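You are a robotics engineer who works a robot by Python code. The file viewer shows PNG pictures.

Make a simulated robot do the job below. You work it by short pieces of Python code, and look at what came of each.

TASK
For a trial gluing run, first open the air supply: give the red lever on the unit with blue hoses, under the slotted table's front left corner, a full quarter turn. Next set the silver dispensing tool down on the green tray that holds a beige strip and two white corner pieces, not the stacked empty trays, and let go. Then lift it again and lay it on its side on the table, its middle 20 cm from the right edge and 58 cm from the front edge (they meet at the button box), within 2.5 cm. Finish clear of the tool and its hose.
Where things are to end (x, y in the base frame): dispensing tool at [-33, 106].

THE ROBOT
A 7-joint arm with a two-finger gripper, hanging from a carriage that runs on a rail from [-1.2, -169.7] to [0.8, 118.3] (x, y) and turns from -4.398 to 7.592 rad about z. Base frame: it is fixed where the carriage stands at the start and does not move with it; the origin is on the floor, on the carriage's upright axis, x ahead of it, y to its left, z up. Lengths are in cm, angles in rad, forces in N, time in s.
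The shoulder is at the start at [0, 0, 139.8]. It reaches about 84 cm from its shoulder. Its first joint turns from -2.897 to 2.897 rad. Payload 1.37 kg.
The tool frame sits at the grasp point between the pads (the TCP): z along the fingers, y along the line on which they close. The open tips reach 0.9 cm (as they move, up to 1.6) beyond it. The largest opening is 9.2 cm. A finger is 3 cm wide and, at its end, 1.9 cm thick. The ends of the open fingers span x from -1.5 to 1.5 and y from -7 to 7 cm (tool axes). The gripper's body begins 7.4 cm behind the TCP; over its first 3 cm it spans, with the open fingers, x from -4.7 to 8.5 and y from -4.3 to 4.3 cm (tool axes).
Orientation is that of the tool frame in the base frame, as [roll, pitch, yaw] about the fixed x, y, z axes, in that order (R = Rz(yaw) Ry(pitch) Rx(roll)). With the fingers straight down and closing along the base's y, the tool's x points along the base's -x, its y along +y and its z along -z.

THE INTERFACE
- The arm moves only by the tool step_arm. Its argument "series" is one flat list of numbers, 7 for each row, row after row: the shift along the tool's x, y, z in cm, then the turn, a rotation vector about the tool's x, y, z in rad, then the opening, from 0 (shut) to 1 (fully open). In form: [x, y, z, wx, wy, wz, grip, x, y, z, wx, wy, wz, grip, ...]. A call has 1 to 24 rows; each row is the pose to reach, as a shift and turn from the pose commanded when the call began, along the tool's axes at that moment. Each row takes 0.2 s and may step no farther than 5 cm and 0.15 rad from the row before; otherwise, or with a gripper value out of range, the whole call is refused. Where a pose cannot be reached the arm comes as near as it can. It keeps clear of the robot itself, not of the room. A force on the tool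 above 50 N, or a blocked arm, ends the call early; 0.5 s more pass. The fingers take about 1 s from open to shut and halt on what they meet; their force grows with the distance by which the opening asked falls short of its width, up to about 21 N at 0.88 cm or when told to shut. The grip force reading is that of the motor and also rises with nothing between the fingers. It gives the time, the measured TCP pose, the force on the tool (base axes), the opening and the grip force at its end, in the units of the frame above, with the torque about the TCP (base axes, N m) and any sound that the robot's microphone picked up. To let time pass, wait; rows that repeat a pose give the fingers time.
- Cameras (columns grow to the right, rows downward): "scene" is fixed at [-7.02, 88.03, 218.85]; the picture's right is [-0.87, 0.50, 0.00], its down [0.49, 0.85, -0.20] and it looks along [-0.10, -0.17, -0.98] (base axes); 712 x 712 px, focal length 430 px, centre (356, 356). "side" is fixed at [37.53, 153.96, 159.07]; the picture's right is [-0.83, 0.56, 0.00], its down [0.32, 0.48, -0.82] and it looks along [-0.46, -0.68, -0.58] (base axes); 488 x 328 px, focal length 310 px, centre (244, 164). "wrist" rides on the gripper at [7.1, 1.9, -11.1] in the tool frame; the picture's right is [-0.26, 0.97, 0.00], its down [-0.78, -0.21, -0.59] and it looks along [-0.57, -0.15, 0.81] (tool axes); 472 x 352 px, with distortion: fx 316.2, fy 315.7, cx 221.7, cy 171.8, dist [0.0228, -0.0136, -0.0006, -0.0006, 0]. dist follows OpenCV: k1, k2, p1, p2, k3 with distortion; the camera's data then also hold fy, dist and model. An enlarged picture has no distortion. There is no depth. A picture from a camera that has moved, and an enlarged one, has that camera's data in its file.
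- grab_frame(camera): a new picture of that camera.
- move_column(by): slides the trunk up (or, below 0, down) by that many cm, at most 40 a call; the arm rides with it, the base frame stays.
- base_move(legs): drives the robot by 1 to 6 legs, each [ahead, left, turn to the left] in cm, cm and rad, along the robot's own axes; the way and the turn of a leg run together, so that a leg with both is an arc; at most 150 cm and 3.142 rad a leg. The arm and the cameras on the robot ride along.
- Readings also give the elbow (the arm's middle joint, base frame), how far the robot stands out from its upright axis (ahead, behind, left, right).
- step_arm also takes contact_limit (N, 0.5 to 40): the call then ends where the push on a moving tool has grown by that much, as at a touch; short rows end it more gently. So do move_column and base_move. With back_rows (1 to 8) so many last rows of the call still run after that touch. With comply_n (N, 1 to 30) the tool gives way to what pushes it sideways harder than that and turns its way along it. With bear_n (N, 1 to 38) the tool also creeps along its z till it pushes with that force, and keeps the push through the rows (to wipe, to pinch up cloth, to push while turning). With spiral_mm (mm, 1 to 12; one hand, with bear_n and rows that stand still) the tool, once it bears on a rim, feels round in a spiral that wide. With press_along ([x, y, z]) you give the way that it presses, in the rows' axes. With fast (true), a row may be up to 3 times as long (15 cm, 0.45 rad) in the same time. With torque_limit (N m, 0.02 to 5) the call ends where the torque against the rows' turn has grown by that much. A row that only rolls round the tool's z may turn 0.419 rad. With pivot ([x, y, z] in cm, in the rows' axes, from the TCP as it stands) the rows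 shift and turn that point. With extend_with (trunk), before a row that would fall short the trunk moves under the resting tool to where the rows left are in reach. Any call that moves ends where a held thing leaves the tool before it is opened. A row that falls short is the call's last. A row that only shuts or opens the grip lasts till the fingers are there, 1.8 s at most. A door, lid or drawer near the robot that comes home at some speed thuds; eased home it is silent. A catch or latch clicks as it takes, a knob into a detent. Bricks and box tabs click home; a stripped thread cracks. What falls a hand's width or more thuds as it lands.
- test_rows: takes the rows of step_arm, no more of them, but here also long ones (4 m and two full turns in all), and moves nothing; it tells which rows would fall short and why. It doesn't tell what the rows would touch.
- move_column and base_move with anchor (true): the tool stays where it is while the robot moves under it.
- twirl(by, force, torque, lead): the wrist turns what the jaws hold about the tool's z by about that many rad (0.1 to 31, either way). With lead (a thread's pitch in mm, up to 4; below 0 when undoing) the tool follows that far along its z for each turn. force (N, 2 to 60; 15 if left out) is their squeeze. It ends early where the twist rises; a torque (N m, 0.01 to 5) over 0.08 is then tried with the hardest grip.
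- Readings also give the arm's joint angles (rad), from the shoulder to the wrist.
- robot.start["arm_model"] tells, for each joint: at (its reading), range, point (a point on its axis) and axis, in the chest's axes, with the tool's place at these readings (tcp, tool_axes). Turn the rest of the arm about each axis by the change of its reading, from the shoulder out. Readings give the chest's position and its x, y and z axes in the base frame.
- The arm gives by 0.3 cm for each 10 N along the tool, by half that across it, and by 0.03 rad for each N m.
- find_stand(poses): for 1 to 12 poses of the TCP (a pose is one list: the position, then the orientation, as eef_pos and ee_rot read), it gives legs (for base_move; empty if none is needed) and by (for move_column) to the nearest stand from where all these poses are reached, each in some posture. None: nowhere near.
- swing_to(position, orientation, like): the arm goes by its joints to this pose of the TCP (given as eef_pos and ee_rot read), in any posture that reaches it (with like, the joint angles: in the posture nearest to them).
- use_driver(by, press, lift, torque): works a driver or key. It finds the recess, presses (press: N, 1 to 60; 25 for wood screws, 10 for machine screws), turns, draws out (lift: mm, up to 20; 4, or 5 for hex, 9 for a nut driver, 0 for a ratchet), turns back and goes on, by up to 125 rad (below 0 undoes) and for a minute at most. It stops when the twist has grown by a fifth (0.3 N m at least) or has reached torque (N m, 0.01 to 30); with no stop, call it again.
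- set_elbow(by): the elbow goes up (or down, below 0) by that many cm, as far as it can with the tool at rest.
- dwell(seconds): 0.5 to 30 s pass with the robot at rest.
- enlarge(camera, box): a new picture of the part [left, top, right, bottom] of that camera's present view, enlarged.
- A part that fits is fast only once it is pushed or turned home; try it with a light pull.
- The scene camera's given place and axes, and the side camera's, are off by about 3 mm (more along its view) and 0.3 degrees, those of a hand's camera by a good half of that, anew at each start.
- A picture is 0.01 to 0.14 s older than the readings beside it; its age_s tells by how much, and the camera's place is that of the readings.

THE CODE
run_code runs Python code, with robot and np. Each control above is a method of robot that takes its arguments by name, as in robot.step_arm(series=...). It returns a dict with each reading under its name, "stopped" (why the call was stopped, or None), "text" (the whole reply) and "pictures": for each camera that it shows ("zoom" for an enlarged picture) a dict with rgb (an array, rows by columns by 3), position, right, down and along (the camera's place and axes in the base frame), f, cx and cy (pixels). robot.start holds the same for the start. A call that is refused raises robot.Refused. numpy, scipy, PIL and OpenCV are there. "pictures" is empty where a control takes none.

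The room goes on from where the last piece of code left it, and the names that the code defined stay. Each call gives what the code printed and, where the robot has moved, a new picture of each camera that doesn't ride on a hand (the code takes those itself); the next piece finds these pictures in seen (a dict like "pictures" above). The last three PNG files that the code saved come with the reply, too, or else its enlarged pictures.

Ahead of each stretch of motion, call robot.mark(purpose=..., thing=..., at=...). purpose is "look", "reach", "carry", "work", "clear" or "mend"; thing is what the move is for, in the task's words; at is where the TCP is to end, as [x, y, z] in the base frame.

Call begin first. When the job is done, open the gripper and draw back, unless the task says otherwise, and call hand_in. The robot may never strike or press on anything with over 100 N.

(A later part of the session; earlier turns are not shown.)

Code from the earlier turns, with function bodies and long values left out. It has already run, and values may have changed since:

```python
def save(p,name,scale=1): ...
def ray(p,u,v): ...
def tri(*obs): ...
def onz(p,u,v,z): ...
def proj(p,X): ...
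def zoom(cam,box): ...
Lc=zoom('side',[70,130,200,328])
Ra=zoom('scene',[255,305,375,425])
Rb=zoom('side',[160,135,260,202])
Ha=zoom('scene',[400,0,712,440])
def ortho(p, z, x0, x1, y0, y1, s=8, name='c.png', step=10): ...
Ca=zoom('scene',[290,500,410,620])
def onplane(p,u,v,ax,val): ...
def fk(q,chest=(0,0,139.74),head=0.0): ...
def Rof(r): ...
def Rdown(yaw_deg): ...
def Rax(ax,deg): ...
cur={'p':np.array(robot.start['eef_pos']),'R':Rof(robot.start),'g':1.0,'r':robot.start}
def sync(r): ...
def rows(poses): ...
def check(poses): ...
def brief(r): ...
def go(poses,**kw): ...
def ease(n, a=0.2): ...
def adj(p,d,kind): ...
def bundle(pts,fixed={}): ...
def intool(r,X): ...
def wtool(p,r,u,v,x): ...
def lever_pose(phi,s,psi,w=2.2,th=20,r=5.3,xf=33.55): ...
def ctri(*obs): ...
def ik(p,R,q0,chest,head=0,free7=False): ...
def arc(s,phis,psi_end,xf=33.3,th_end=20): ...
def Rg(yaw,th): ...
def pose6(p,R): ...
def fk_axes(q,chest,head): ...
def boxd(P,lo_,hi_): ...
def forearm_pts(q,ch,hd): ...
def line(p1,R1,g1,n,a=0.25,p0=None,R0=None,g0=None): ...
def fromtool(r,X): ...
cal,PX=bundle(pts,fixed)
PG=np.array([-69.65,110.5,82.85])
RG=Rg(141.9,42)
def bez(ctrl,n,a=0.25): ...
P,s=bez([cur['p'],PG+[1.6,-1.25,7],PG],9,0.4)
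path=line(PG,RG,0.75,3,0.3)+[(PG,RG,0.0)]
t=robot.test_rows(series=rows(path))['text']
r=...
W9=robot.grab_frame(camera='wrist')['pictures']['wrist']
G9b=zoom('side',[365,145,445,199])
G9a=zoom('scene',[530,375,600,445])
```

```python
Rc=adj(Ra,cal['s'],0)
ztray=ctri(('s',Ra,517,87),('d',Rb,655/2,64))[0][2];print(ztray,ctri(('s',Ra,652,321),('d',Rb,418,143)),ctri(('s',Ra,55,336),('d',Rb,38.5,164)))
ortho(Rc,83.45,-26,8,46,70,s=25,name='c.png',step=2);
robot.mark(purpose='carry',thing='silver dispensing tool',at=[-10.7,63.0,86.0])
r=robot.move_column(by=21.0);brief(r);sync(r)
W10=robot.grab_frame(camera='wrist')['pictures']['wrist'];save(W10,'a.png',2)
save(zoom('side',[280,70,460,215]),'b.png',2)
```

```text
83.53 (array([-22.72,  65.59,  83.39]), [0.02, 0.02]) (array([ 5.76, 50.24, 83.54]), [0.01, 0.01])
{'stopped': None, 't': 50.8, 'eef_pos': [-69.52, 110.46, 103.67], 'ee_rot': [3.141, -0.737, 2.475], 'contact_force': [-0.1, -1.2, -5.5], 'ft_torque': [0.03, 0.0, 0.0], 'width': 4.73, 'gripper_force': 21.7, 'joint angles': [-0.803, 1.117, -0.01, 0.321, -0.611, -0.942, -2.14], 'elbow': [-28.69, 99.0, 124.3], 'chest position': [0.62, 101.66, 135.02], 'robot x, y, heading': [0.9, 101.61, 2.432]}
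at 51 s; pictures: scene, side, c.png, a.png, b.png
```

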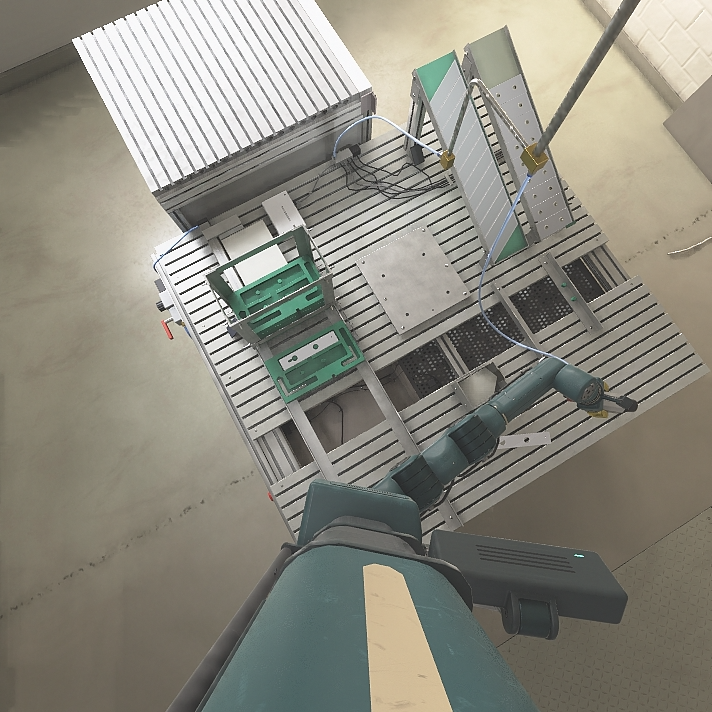

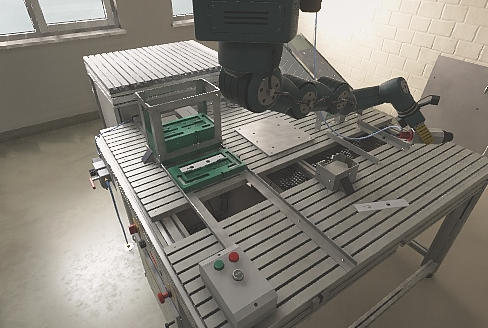

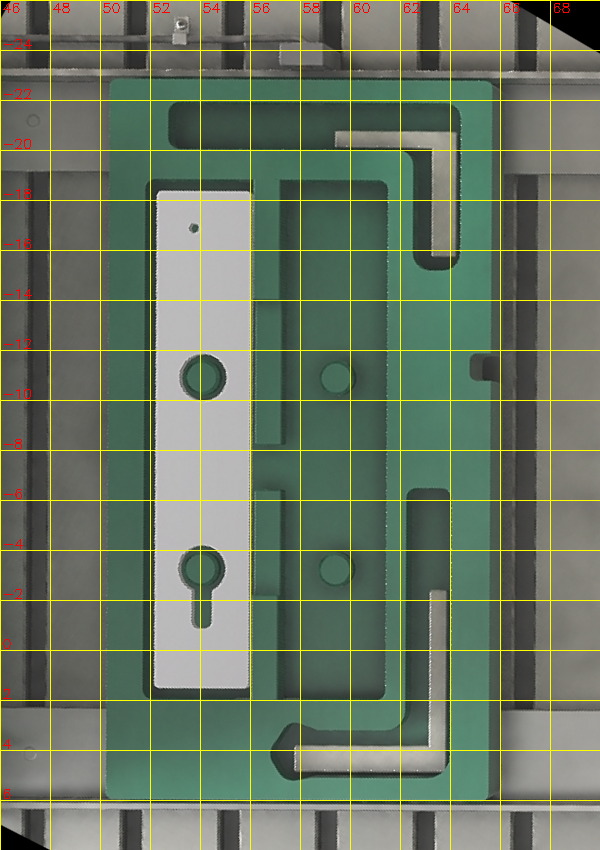

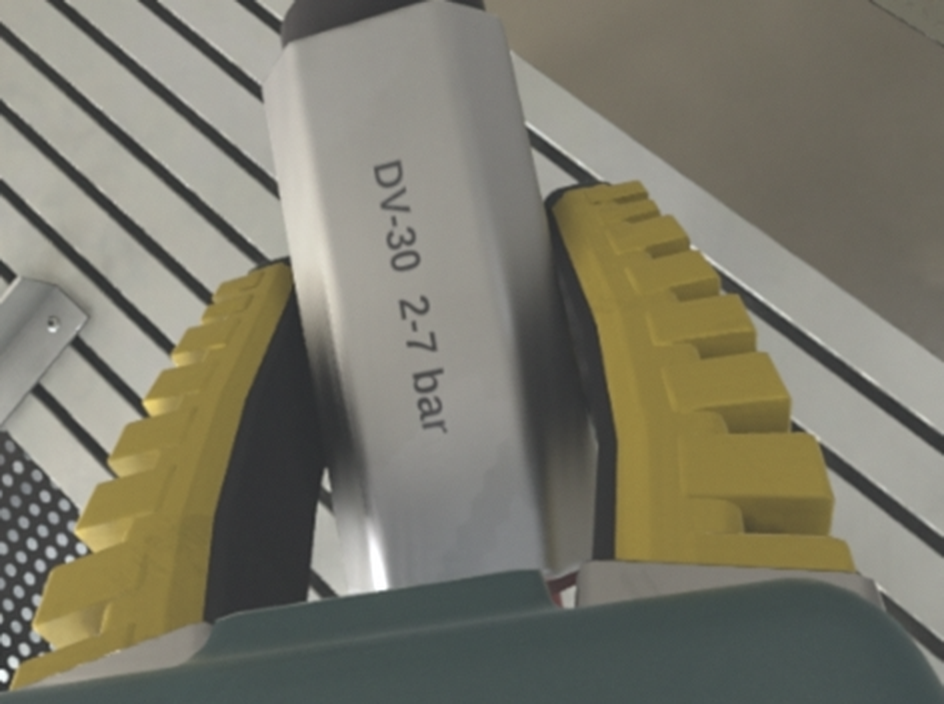

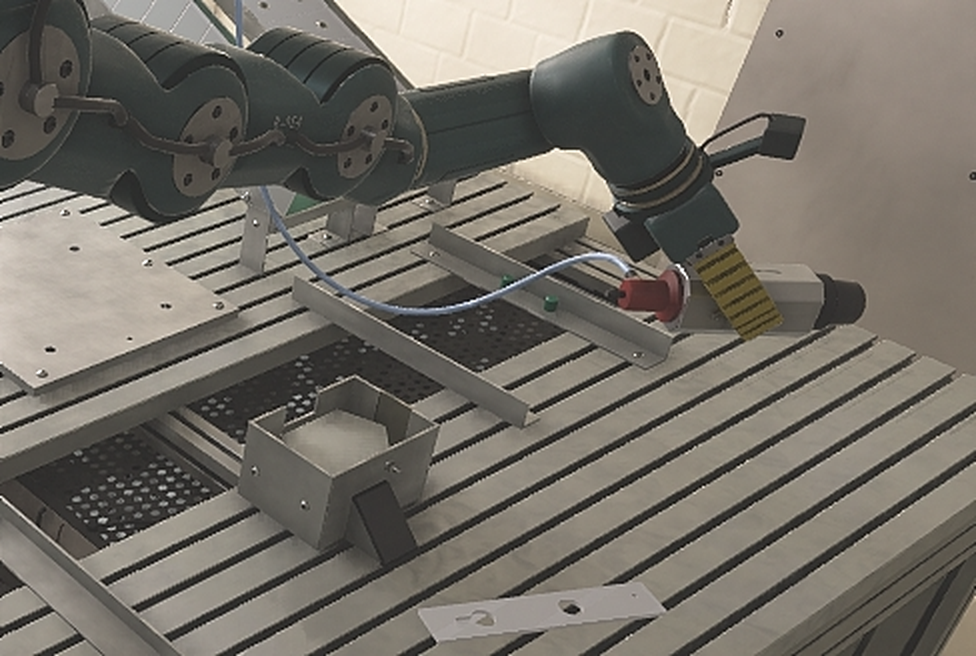

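```python
for z in(150,153,156,159): print(z,onz(Ha,328,132,z),onz(Ha,424,257,z))
PT=np.array([-10.3,63.0,83.45+2.53]);RT=Rg(177,42.2)
P,s=bez([cur['p'],[-42,92,106],[-14,66,105],PT+[0,0,11],PT+[0,0,2.0]],24,0.2)
path=[(p,Rg(141.8+(177-141.8)*min(1,k*1.12),42.2),0.0) for p,k in zip(P,s)];print(check(path))
q=np.array(cur['r']['joint angles']);ch=cur['r']['chest position']
for p,R,g in path[::2]+[path[-1],(PT,RT,0)]:
    q,e=ik(p,R,q,ch,2.432);F=forearm_pts(q,ch,2.432)
    print(p.round(0),q.round(2),round(e,2),'mag',boxd(F,[-25,27,80],[8,46.2,109.4]).min().round(1),'zmin',F[:,2].min().round(1))
print(robot.test_rows(series=rows(path))['text'])
```

```text
150 [-59.84  41.31 150.  ] [-60.11  60.39 150.  ]
153 [-57.54  43.35 153.  ] [-57.8  61.6 153. ]
156 [-55.24  45.38 156.  ] [-55.49  62.8  156.  ]
159 [-52.94  47.42 159.  ] [-53.17  64.01 159.  ]
(24, array([4.342, 0.036]))
[-69. 110. 104.] [-0.81  1.02  0.06  0.4  -0.59 -0.99 -2.18] 0.0 mag 49.3 zmin 112.6
[-66. 108. 104.] [-0.85  0.74  0.25  0.68 -0.54 -1.15 -2.28] 0.0 mag 47.5 zmin 110.7
[-60. 104. 104.] [-0.94  0.42  0.41  1.02 -0.52 -1.33 -2.35] 0.0 mag 44.2 zmin 107.0
[-53.  99. 105.] [-1.07  0.16  0.52  1.31 -0.54 -1.47 -2.37] 0.0 mag 39.2 zmin 104.6
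[-46.  93. 105.] [-1.25 -0.04  0.57  1.53 -0.59 -1.58 -2.32] 0.0 mag 33.4 zmin 103.2
[-40.  88. 104.] [-1.48 -0.18  0.58  1.67 -0.66 -1.68 -2.22] 0.0 mag 28.7 zmin 102.4
[-33.  83. 104.] [-1.74 -0.25  0.58  1.73 -0.73 -1.77 -2.08] 0.0 mag 24.7 zmin 101.8
[-26.  77. 103.] [-2.   -0.25  0.56  1.71 -0.77 -1.86 -1.92] 0.0 mag 21.0 zmin 101.3
[-20.  71. 101.] [-2.23 -0.17  0.51  1.61 -0.79 -1.91 -1.76] 0.0 mag 17.7 zmin 100.8
[-14.  66.  98.] [-2.41 -0.06  0.43  1.44 -0.77 -1.89 -1.59] 0.0 mag 14.6 zmin 100.0
[-11.  63.  92.] [-2.49  0.06  0.33  1.25 -0.73 -1.79 -1.42] 0.0 mag 11.8 zmin 98.9
[-10.  63.  88.] [-2.5   0.1   0.26  1.15 -0.71 -1.71 -1.33] 0.0 mag 10.9 zmin 96.6
[-10.  63.  88.] [-2.5   0.1   0.26  1.14 -0.71 -1.7  -1.32] 0.0 mag 10.9 zmin 96.2
[-10.  63.  86.] [-2.5   0.12  0.22  1.09 -0.71 -1.65 -1.28] 0.0 mag 10.7 zmin 94.2
every row is in reach
at 51 s; pictures: scene, side
```

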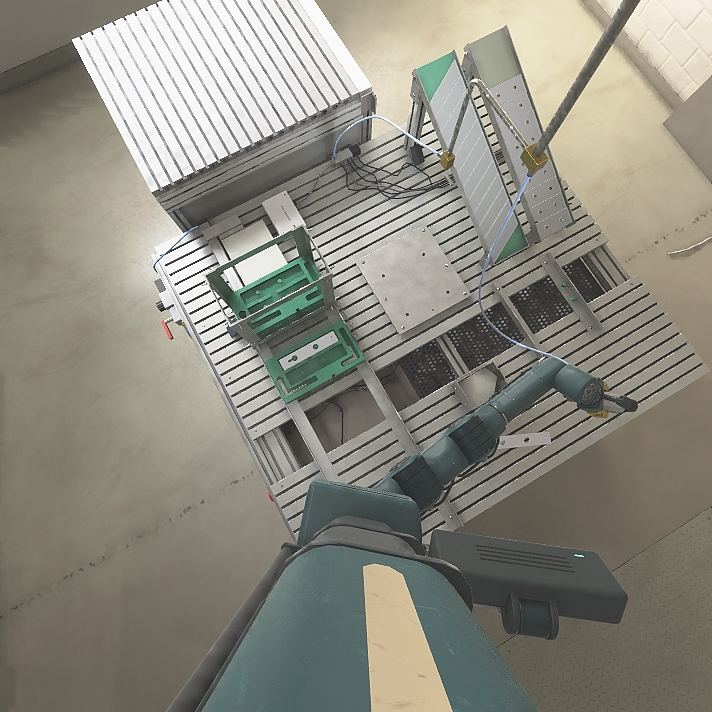

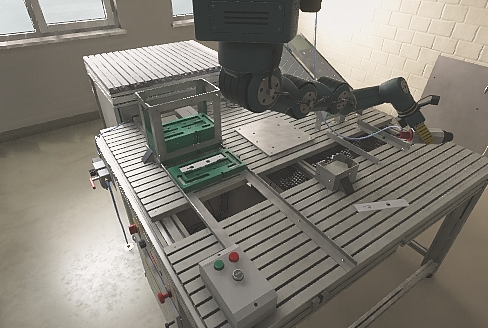

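```python
PT=np.array([-11.3,63.0,83.45+2.53]);YT=175;RT=Rg(YT,42.2)
P,s=bez([cur['p'],[-42,92,106],[-15,66,104],PT+[0,0,11],PT+[0,0,1.5]],24,0.2)
path=[(p,Rg(141.8+(YT-141.8)*min(1,k*1.12),42.2),0.0) for p,k in zip(P,s)];print(check(path))
robot.mark(purpose='carry',thing='silver dispensing tool',at=[float(x) for x in PT])
r=go(path)
W11=robot.grab_frame(camera='wrist')['pictures']['wrist'];save(W11,'a.png',2)
save(zoom('side',[130,100,290,207]),'b.png',2);save(zoom('scene',[240,270,400,430]),'c.png')
```

```text
(24, array([4.31 , 0.034]))
{'stopped': None, 't': 56.0, 'eef_pos': [-11.43, 63.11, 87.8], 'ee_rot': [-3.136, -0.733, 3.051], 'contact_force': [-0.2, 0.7, -4.7], 'ft_torque': [0.0, 0.02, 0.0], 'width': 4.73, 'gripper_force': 22.6, 'joint angles': [-2.464, 0.047, 0.393, 1.03, -0.705, -1.672, -1.297], 'elbow': [2.47, 91.28, 106.8], 'chest position': [0.6, 101.67, 135.02], 'robot x, y, heading': [0.9, 101.61, 2.432]}
["joints allow a turn about the tool's z of: [4.189, -1.745]"]
at 56 s; pictures: scene, side, a.png, b.png, c.png
```

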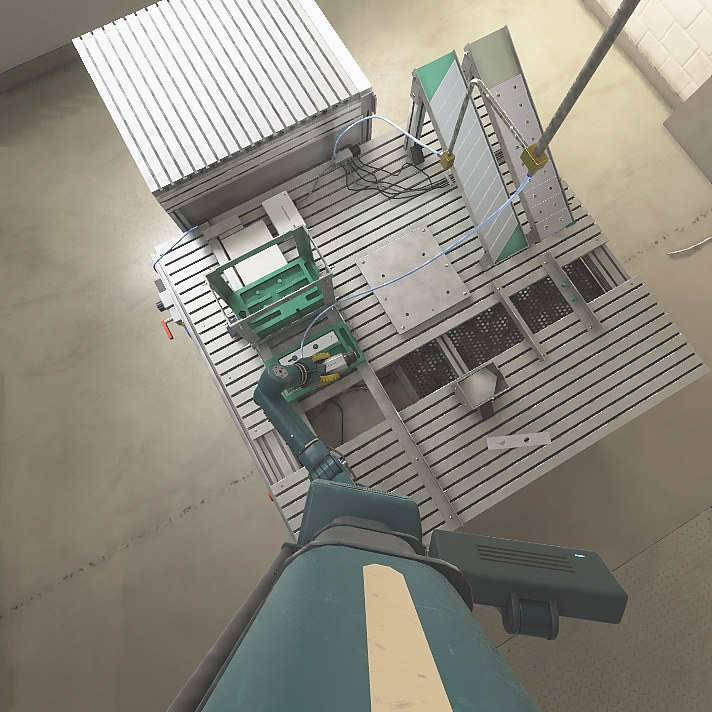

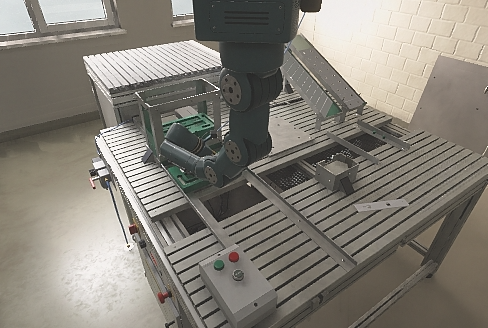

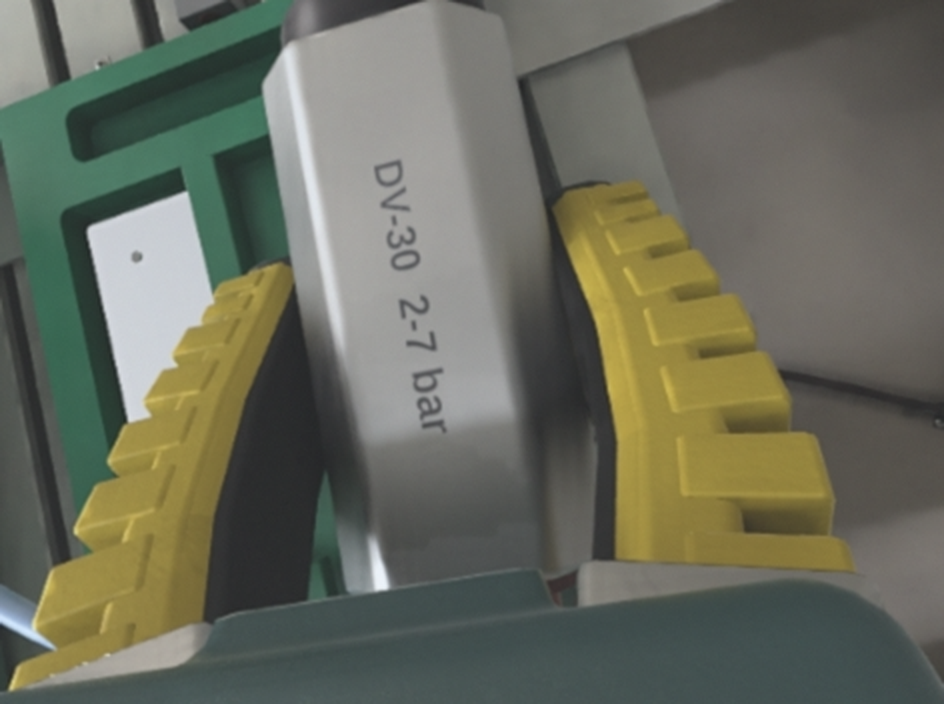

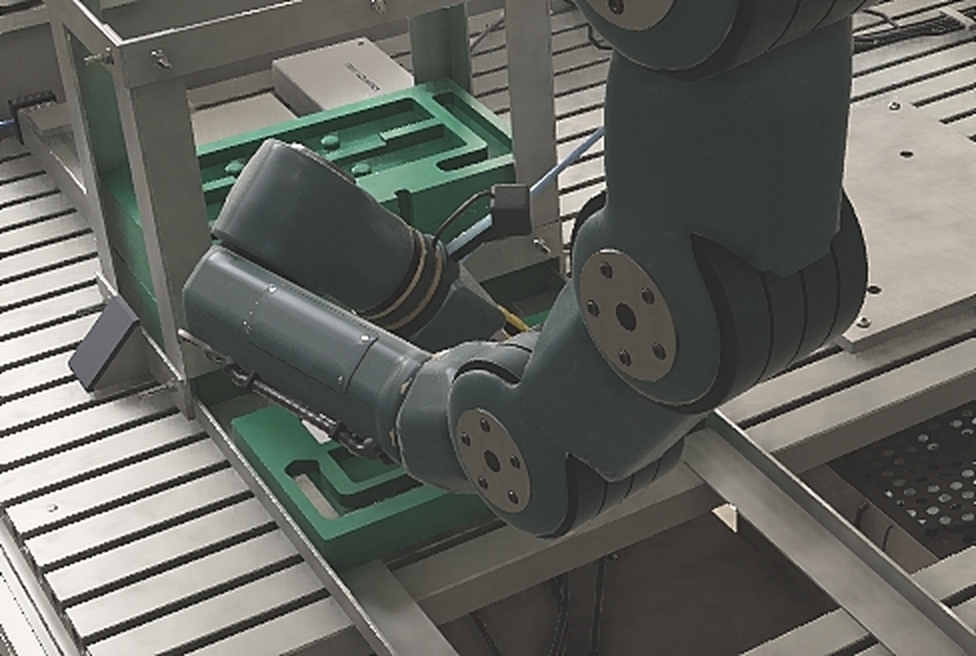

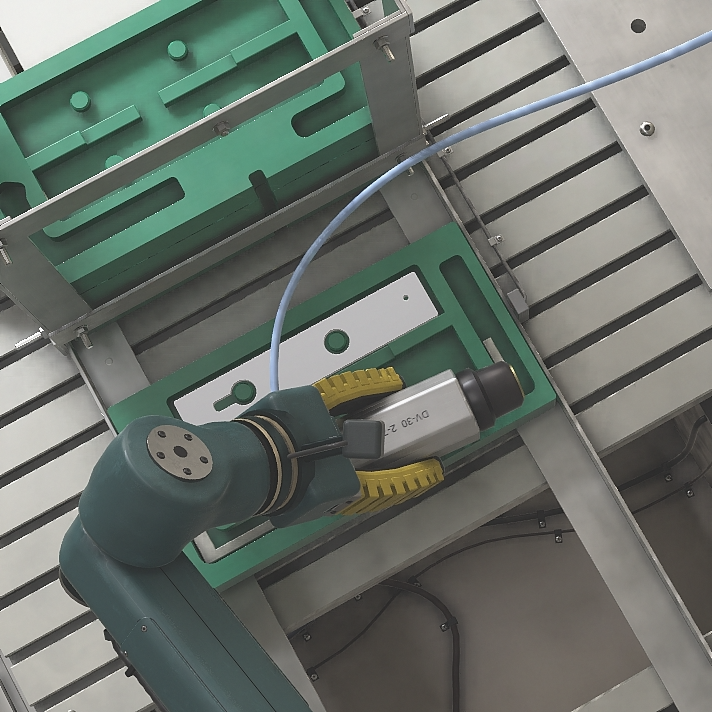

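```python
X,e=ctri(('s',Ra,452,189),('d',Rb,581/2,106),('w',W11,137/2,257/2));print(X,e,PX['th'],onz(adj(W11,cal['w'],0),137/2,257/2,82.75))
if max(e)<0.3:
    zs=[87.1,86.7,86.4,86.2,86.05,85.9,85.75,85.6,85.45,85.3]
    r=go([(np.array([PT[0],PT[1],z]),RT,0.0) for z in zs],contact_limit=4.0)
```

```text
[-16.95  53.55  82.75] [0.02, 0.03, 0.04] [-16.95661813  53.57386891  82.74615109] [-16.95  53.51  82.75]
{'stopped': "stopped in row 8: the force on the tool changed by as much as was asked; the commanded pose now lies on the row's line, as far along as the tool got", 't': 58.2, 'eef_pos': [-11.29, 63.12, 86.17], 'ee_rot': [-3.14, -0.737, 3.05], 'contact_force': [0.3, 1.3, -3.3], 'ft_torque': [0.06, 0.03, -0.01], 'width': 4.73, 'gripper_force': 22.6, 'joint angles': [-2.47, 0.07, 0.361, 0.983, -0.705, -1.635, -1.258], 'elbow': [2.55, 91.16, 106.95], 'chest position': [0.6, 101.67, 135.02], 'robot x, y, heading': [0.9, 101.61, 2.432]}
["joints allow a turn about the tool's z of: [4.189, -1.745]", "stopped in row 8: the force on the tool changed by as much as was asked; the commanded pose now lies on the row's line, as far along as the tool got"]
at 58 s; pictures: scene, side
```

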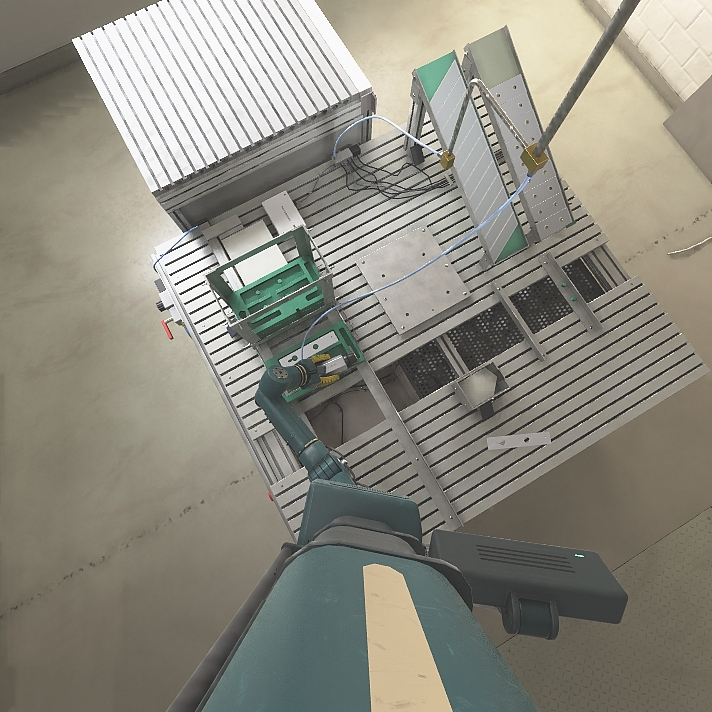

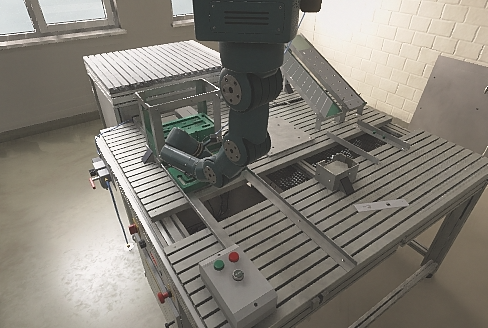

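```python
pT=cur['p']+[0,0,-0.08];RT2=cur['R']
robot.mark(purpose='clear',thing='silver dispensing tool',at=[float(x) for x in pT])
r=go([(pT,RT2,0.0),(pT,RT2,1.0)])
r=robot.dwell(seconds=2.0);brief(r)
W12=robot.grab_frame(camera='wrist')['pictures']['wrist'];save(W12,'a.png',2)
save(zoom('scene',[270,320,370,420]),'c.png')
```

```text
{'stopped': None, 't': 59.3, 'eef_pos': [-11.33, 63.1, 86.07], 'ee_rot': [-3.138, -0.738, 3.058], 'contact_force': [1.0, -0.4, -0.2], 'ft_torque': [-0.01, 0.02, 0.0], 'width': 9.2, 'gripper_force': 0.0, 'joint angles': [-2.47, 0.066, 0.361, 0.984, -0.707, -1.628, -1.262], 'elbow': [2.69, 91.13, 106.73], 'chest position': [0.59, 101.66, 135.02], 'robot x, y, heading': [0.9, 101.61, 2.432]}
["joints allow a turn about the tool's z of: [4.189, -1.745]"]
{'stopped': None, 't': 61.3, 'eef_pos': [-11.34, 63.11, 86.06], 'ee_rot': [-3.138, -0.738, 3.058], 'contact_force': [0.3, -0.3, 0.0], 'ft_torque': [0.0, 0.02, 0.01], 'width': 9.2, 'gripper_force': 0.2, 'joint angles': [-2.47, 0.066, 0.361, 0.984, -0.707, -1.628, -1.262], 'elbow': [2.69, 91.13, 106.73], 'chest position': [0.59, 101.66, 135.02], 'robot x, y, heading': [0.9, 101.61, 2.432]}
['mean force: [0.19, 0.21, 0.12]']
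at 61 s; pictures: scene, side, a.png, c.png
```

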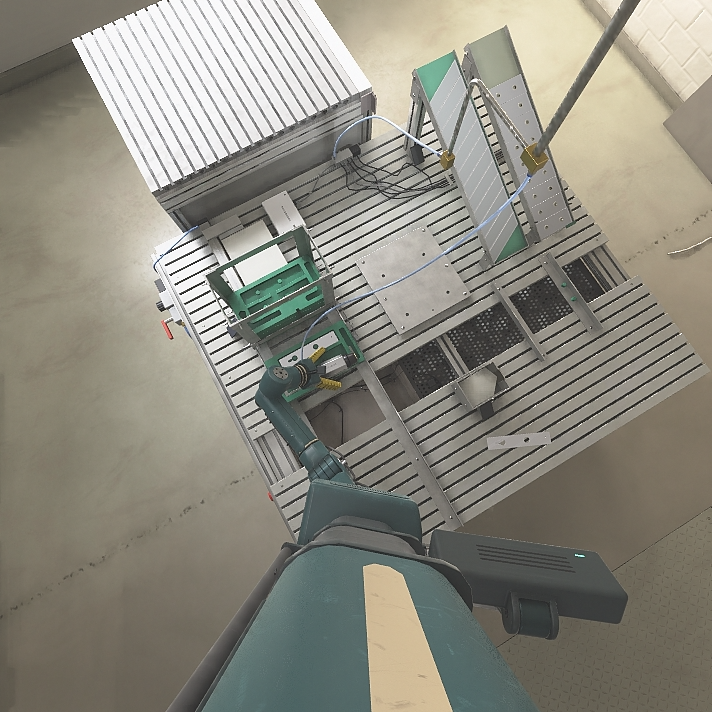

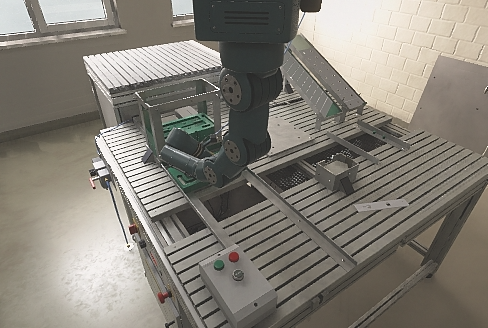

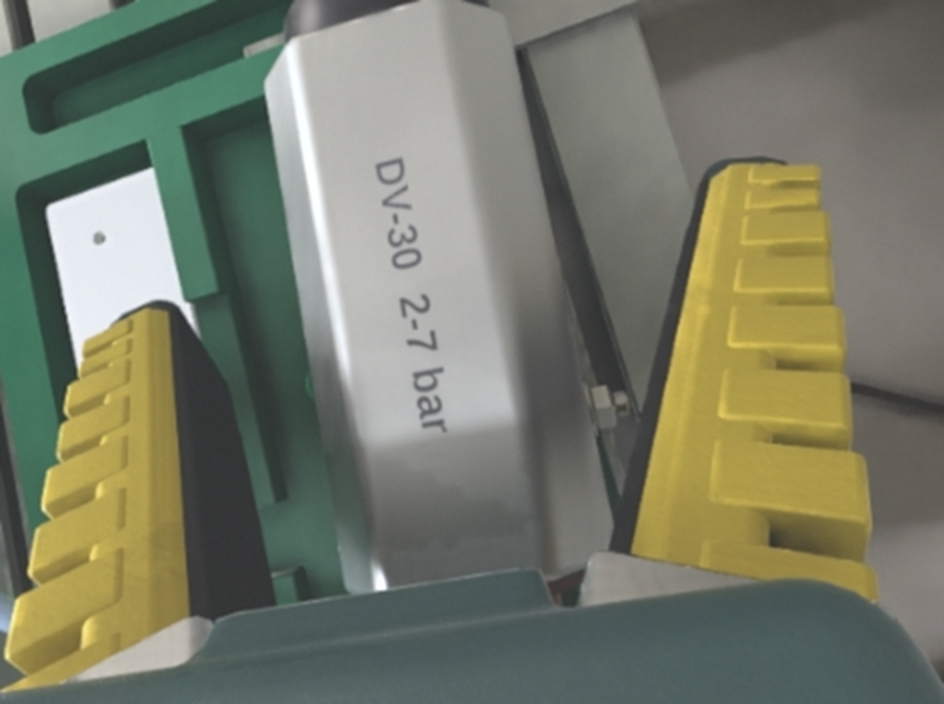

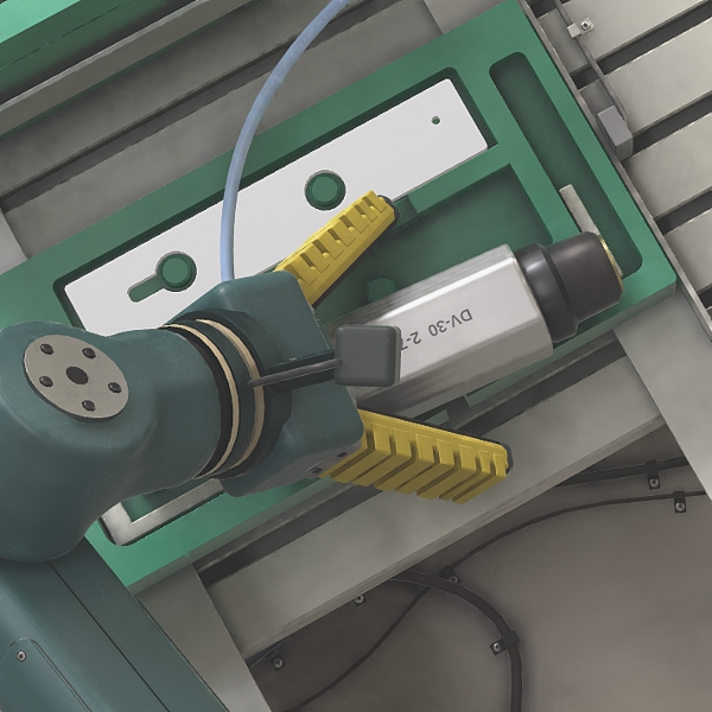

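```python
PF=np.array([-33.9,105.45,82.85]);YF=133;RF=Rg(YF,42.25)
P,s=bez([pT,pT+[0,0,14],[-24,80,100],PF+[0,0,17],PF+[0,0,1.4]],21,0.25)
y0=np.degrees(np.arctan2(RT2[1,0],RT2[0,0]))
def sm(k): k=np.clip((k-0.06)/0.84,0,1);return k*k*(3-2*k)
path=[(p,Rg(y0+(YF-y0)*sm(k),42.25),0.0) for p,k in zip(P,s)];print(check(path))
q=np.array(cur['r']['joint angles']);ch=cur['r']['chest position'];ok=True
for p,R,g in path[::2]+[(PF,RF,0)]:
    q,e=ik(p,R,q,ch,2.432);F=forearm_pts(q,ch,2.432)
    bb=boxd(F,[5,100,80],[20,124,92]).min();ok&=bb>3
    print(p.round(0),q.round(2),round(e,2),'buttonbox',bb.round(1),'zmin',F[:,2].min().round(1),fk(q,ch,2.432)[2][3].round(0))
t=robot.test_rows(series=rows(path+[(PF,RF,0)]))['text'];print(t)
print('button',ctri(('s',Ca,299,190),('d',Lc,774/2,418/2)))
```

```text
(21, array([3.843, 0.082]))
[-11.  63.  86.] [-2.47  0.07  0.37  0.99 -0.7  -1.65 -1.26] 0.0 buttonbox 14.3 zmin 94.7 [  3.  91. 107.]
[-12.  64.  89.] [-2.47  0.02  0.43  1.07 -0.71 -1.72 -1.33] 0.0 buttonbox 14.7 zmin 97.5 [  2.  92. 107.]
[-14.  66.  94.] [-2.42 -0.11  0.53  1.26 -0.74 -1.82 -1.45] 0.0 buttonbox 14.1 zmin 99.6 [  2.  94. 107.]
[-17.  72.  97.] [-2.32 -0.28  0.61  1.46 -0.76 -1.9  -1.54] 0.0 buttonbox 12.5 zmin 100.0 [  1.  98. 106.]
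[-21.  79.  98.] [-2.16 -0.41  0.64  1.6  -0.77 -1.93 -1.57] 0.0 buttonbox 11.1 zmin 100.2 [  1. 101. 106.]
[-25.  86.  98.] [-1.96 -0.5   0.64  1.69 -0.77 -1.9  -1.6 ] 0.0 buttonbox 10.2 zmin 100.2 [  1. 103. 106.]
[-28.  92.  97.] [-1.71 -0.55  0.62  1.72 -0.76 -1.8  -1.64] 0.0 buttonbox 9.7 zmin 100.0 [  2. 105. 106.]
[-31.  99.  94.] [-1.45 -0.55  0.58  1.68 -0.74 -1.64 -1.7 ] 0.0 buttonbox 9.0 zmin 99.3 [  4. 105. 106.]
[-33. 104.  90.] [-1.24 -0.51  0.5   1.58 -0.73 -1.42 -1.73] 0.0 buttonbox 7.7 zmin 97.9 [  4. 104. 106.]
[-34. 105.  86.] [-1.18 -0.47  0.43  1.48 -0.74 -1.29 -1.69] 0.0 buttonbox 6.6 zmin 93.8 [  4. 103. 105.]
[-34. 105.  84.] [-1.17 -0.45  0.41  1.43 -0.75 -1.25 -1.66] 0.0 buttonbox 6.2 zmin 92.3 [  4. 103. 105.]
[-34. 105.  83.] [-1.17 -0.43  0.38  1.39 -0.76 -1.21 -1.63] 0.0 buttonbox 5.8 zmin 90.9 [  4. 103. 105.]
every row is in reach
button (array([  9.16, 106.5 ,  88.9 ]), [0.01, 0.01])
at 61 s; pictures: scene, side
```

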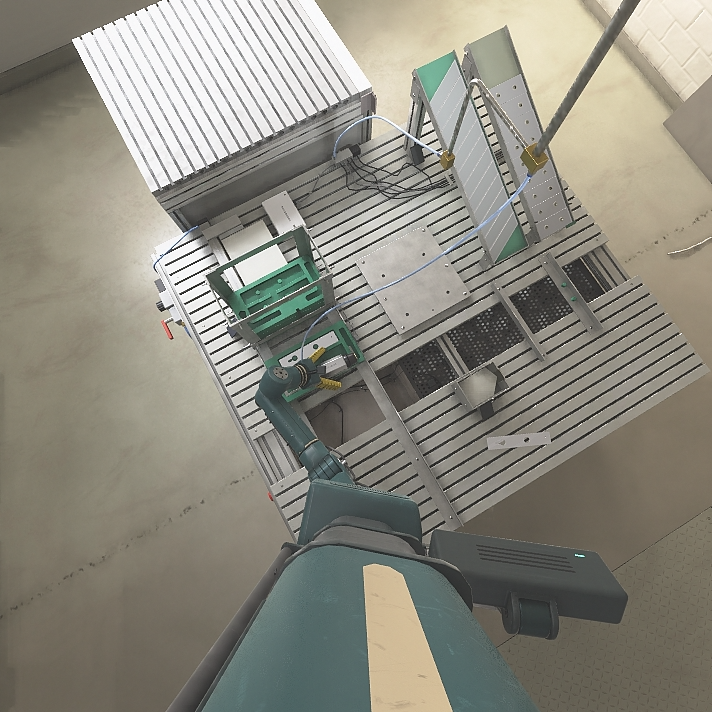

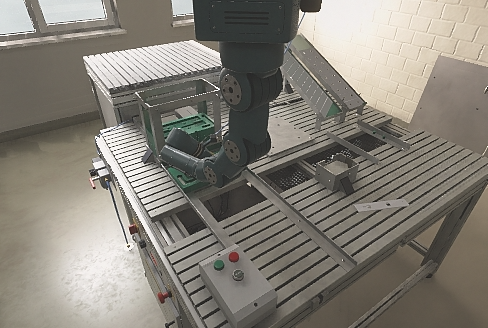

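```python
robot.mark(purpose='reach',thing='silver dispensing tool',at=[float(x) for x in pT])
r=go([(pT,RT2,0.0)])
if 4.4<r['width']<5.0 and r['gripper_force']>17:
    robot.mark(purpose='carry',thing='silver dispensing tool',at=[float(x) for x in PF])
    r=go(path)
W13=robot.grab_frame(camera='wrist')['pictures']['wrist'];save(W13,'a.png',2)
save(zoom('side',[250,130,410,237]),'b.png',2);save(zoom('scene',[390,340,550,500]),'c.png')
```

```text
{'stopped': None, 't': 62.6, 'eef_pos': [-11.33, 63.14, 86.1], 'ee_rot': [-3.138, -0.738, 3.059], 'contact_force': [1.5, -0.4, -0.1], 'ft_torque': [0.03, 0.09, -0.01], 'width': 4.7, 'gripper_force': 22.2, 'joint angles': [-2.47, 0.065, 0.361, 0.986, -0.707, -1.63, -1.264], 'elbow': [2.85, 91.31, 106.98], 'chest position': [0.61, 101.65, 135.02], 'robot x, y, heading': [0.9, 101.61, 2.432]}
['mean force: [0.51, -0.14, 0.22]', "joints allow a turn about the tool's z of: [4.189, -1.745]"]
{'stopped': None, 't': 67.3, 'eef_pos': [-34.02, 105.16, 84.09], 'ee_rot': [-3.141, -0.738, 2.327], 'contact_force': [0.0, -0.5, -5.2], 'ft_torque': [0.02, 0.0, 0.02], 'width': 4.7, 'gripper_force': 21.9, 'joint angles': [-1.173, -0.454, 0.445, 1.391, -0.752, -1.234, -1.658], 'elbow': [3.65, 102.97, 105.57], 'chest position': [0.61, 101.66, 135.02], 'robot x, y, heading': [0.9, 101.61, 2.432]}
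["joints allow a turn about the tool's z of: [4.712, -1.396]"]
at 67 s; pictures: scene, side, a.png, b.png, c.png
```

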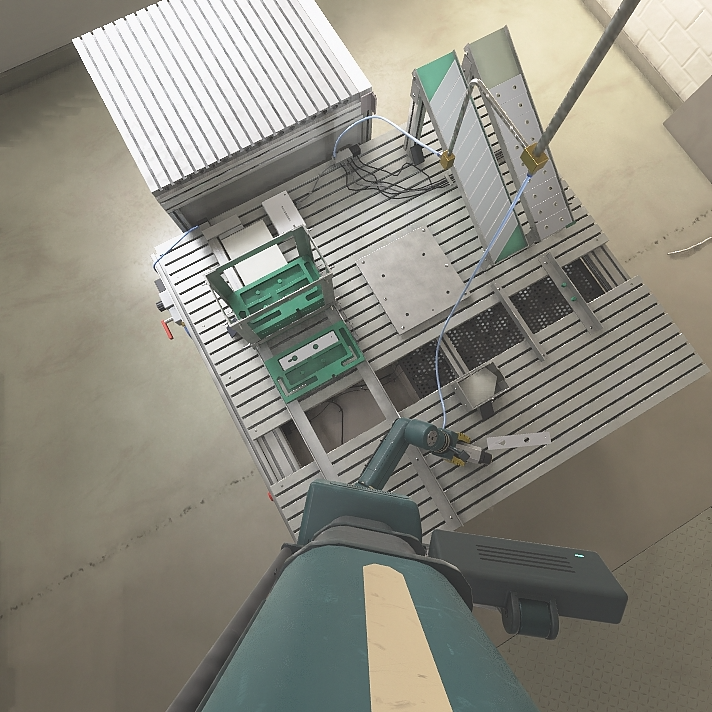

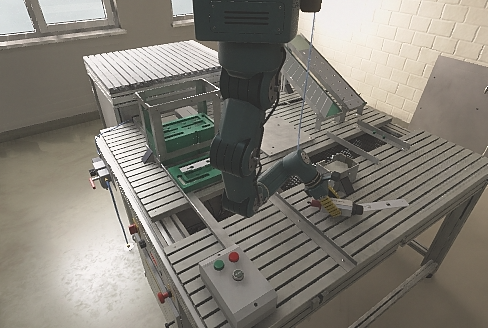

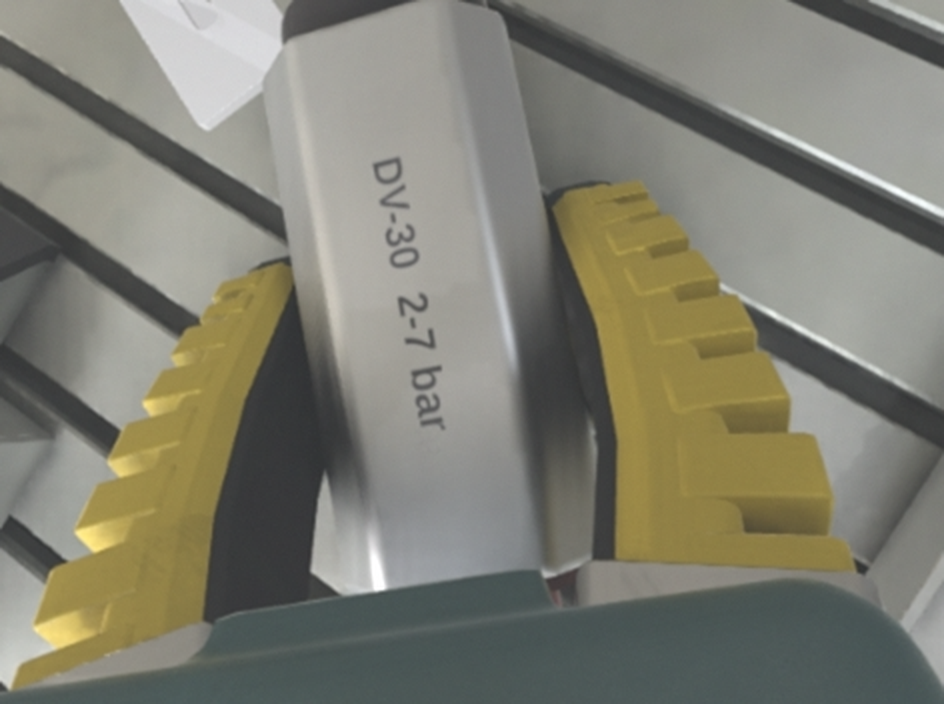

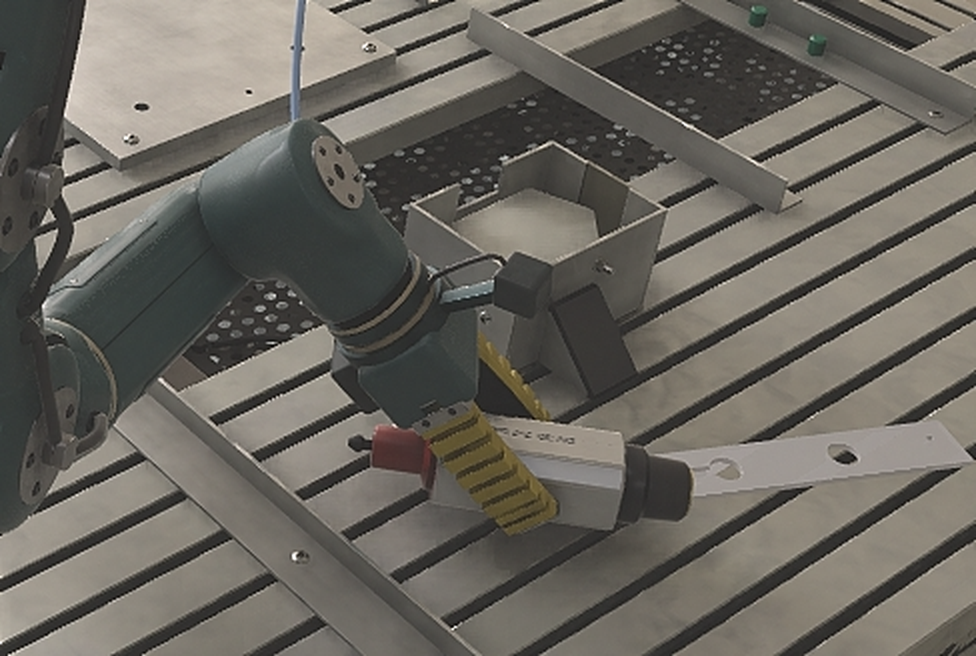

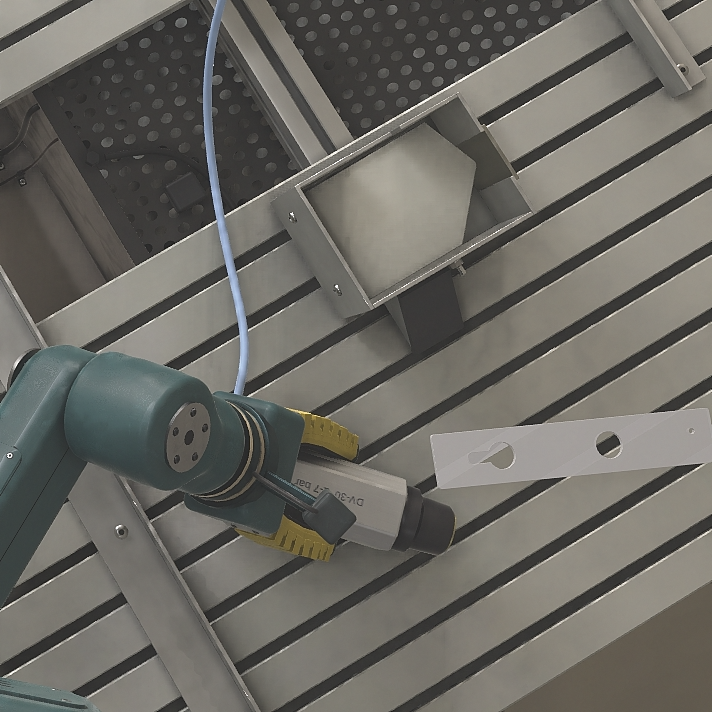

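```python
zs=[83.85,83.5,83.25,83.05,82.9,82.75,82.6,82.45,82.3,82.15]
xy0=cur['p'][:2].copy();xy1=np.array([-33.75,105.7])
r=go([(np.array([*(xy0+(xy1-xy0)*min(1,(i+1)/3)),z]),RF,0.0) for i,z in enumerate(zs)],contact_limit=4.0)
if r['stopped'] and r['eef_pos'][2]<83.3:
    pE=cur['p']+[0,0,-0.08];RE=cur['R']
    robot.mark(purpose='clear',thing='silver dispensing tool',at=[float(x) for x in (pE+[0,0,20]).round(2)])
    r=go([(pE,RE,0.0),(pE,RE,1.0)])
    if r['width']>8.5:
        r=robot.move_column(by=20);brief(r);sync(r)
W14=robot.grab_frame(camera='wrist')['pictures']['wrist'];save(W14,'a.png',2)
Fb=zoom('side',[285,165,390,235]);save(Fb,'b.png',2);Fa=zoom('scene',[400,380,530,510]);save(Fa,'c.png')
```

```text
{'stopped': "stopped in row 8: the force on the tool changed by as much as was asked; the commanded pose now lies on the row's line, as far along as the tool got", 't': 69.4, 'eef_pos': [-34.06, 105.46, 82.71], 'ee_rot': [-3.14, -0.74, 2.325], 'contact_force': [1.4, -1.6, -2.3], 'ft_torque': [0.02, 0.08, -0.04], 'width': 4.7, 'gripper_force': 21.9, 'joint angles': [-1.162, -0.442, 0.422, 1.36, -0.763, -1.196, -1.635], 'elbow': [3.86, 103.24, 105.32], 'chest position': [0.6, 101.65, 135.02], 'robot x, y, heading': [0.9, 101.61, 2.432]}
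["joints allow a turn about the tool's z of: [4.538, -1.396]", "stopped in row 8: the force on the tool changed by as much as was asked; the commanded pose now lies on the row's line, as far along as the tool got"]
{'stopped': None, 't': 70.3, 'eef_pos': [-34.12, 105.47, 82.61], 'ee_rot': [-3.14, -0.733, 2.329], 'contact_force': [0.2, 0.6, 0.8], 'ft_torque': [-0.03, 0.0, -0.03], 'width': 9.19, 'gripper_force': 0.1, 'joint angles': [-1.159, -0.44, 0.424, 1.358, -0.754, -1.197, -1.644], 'elbow': [3.58, 102.75, 105.24], 'chest position': [0.6, 101.66, 135.02], 'robot x, y, heading': [0.9, 101.61, 2.432]}
["joints allow a turn about the tool's z of: [4.538, -1.396]"]
{'stopped': None, 't': 73.3, 'eef_pos': [-34.03, 105.51, 102.65], 'ee_rot': [-3.14, -0.733, 2.329], 'contact_force': [-0.1, -0.3, 0.1], 'ft_torque': [0.01, 0.03, 0.02], 'width': 9.19, 'gripper_force': 0.1, 'joint angles': [-1.161, -0.443, 0.431, 1.353, -0.756, -1.196, -1.641], 'elbow': [3.7, 103.22, 125.12], 'chest position': [0.62, 101.63, 154.86], 'robot x, y, heading': [0.9, 101.61, 2.432]}
at 73 s; pictures: scene, side, a.png, b.png, c.png
```

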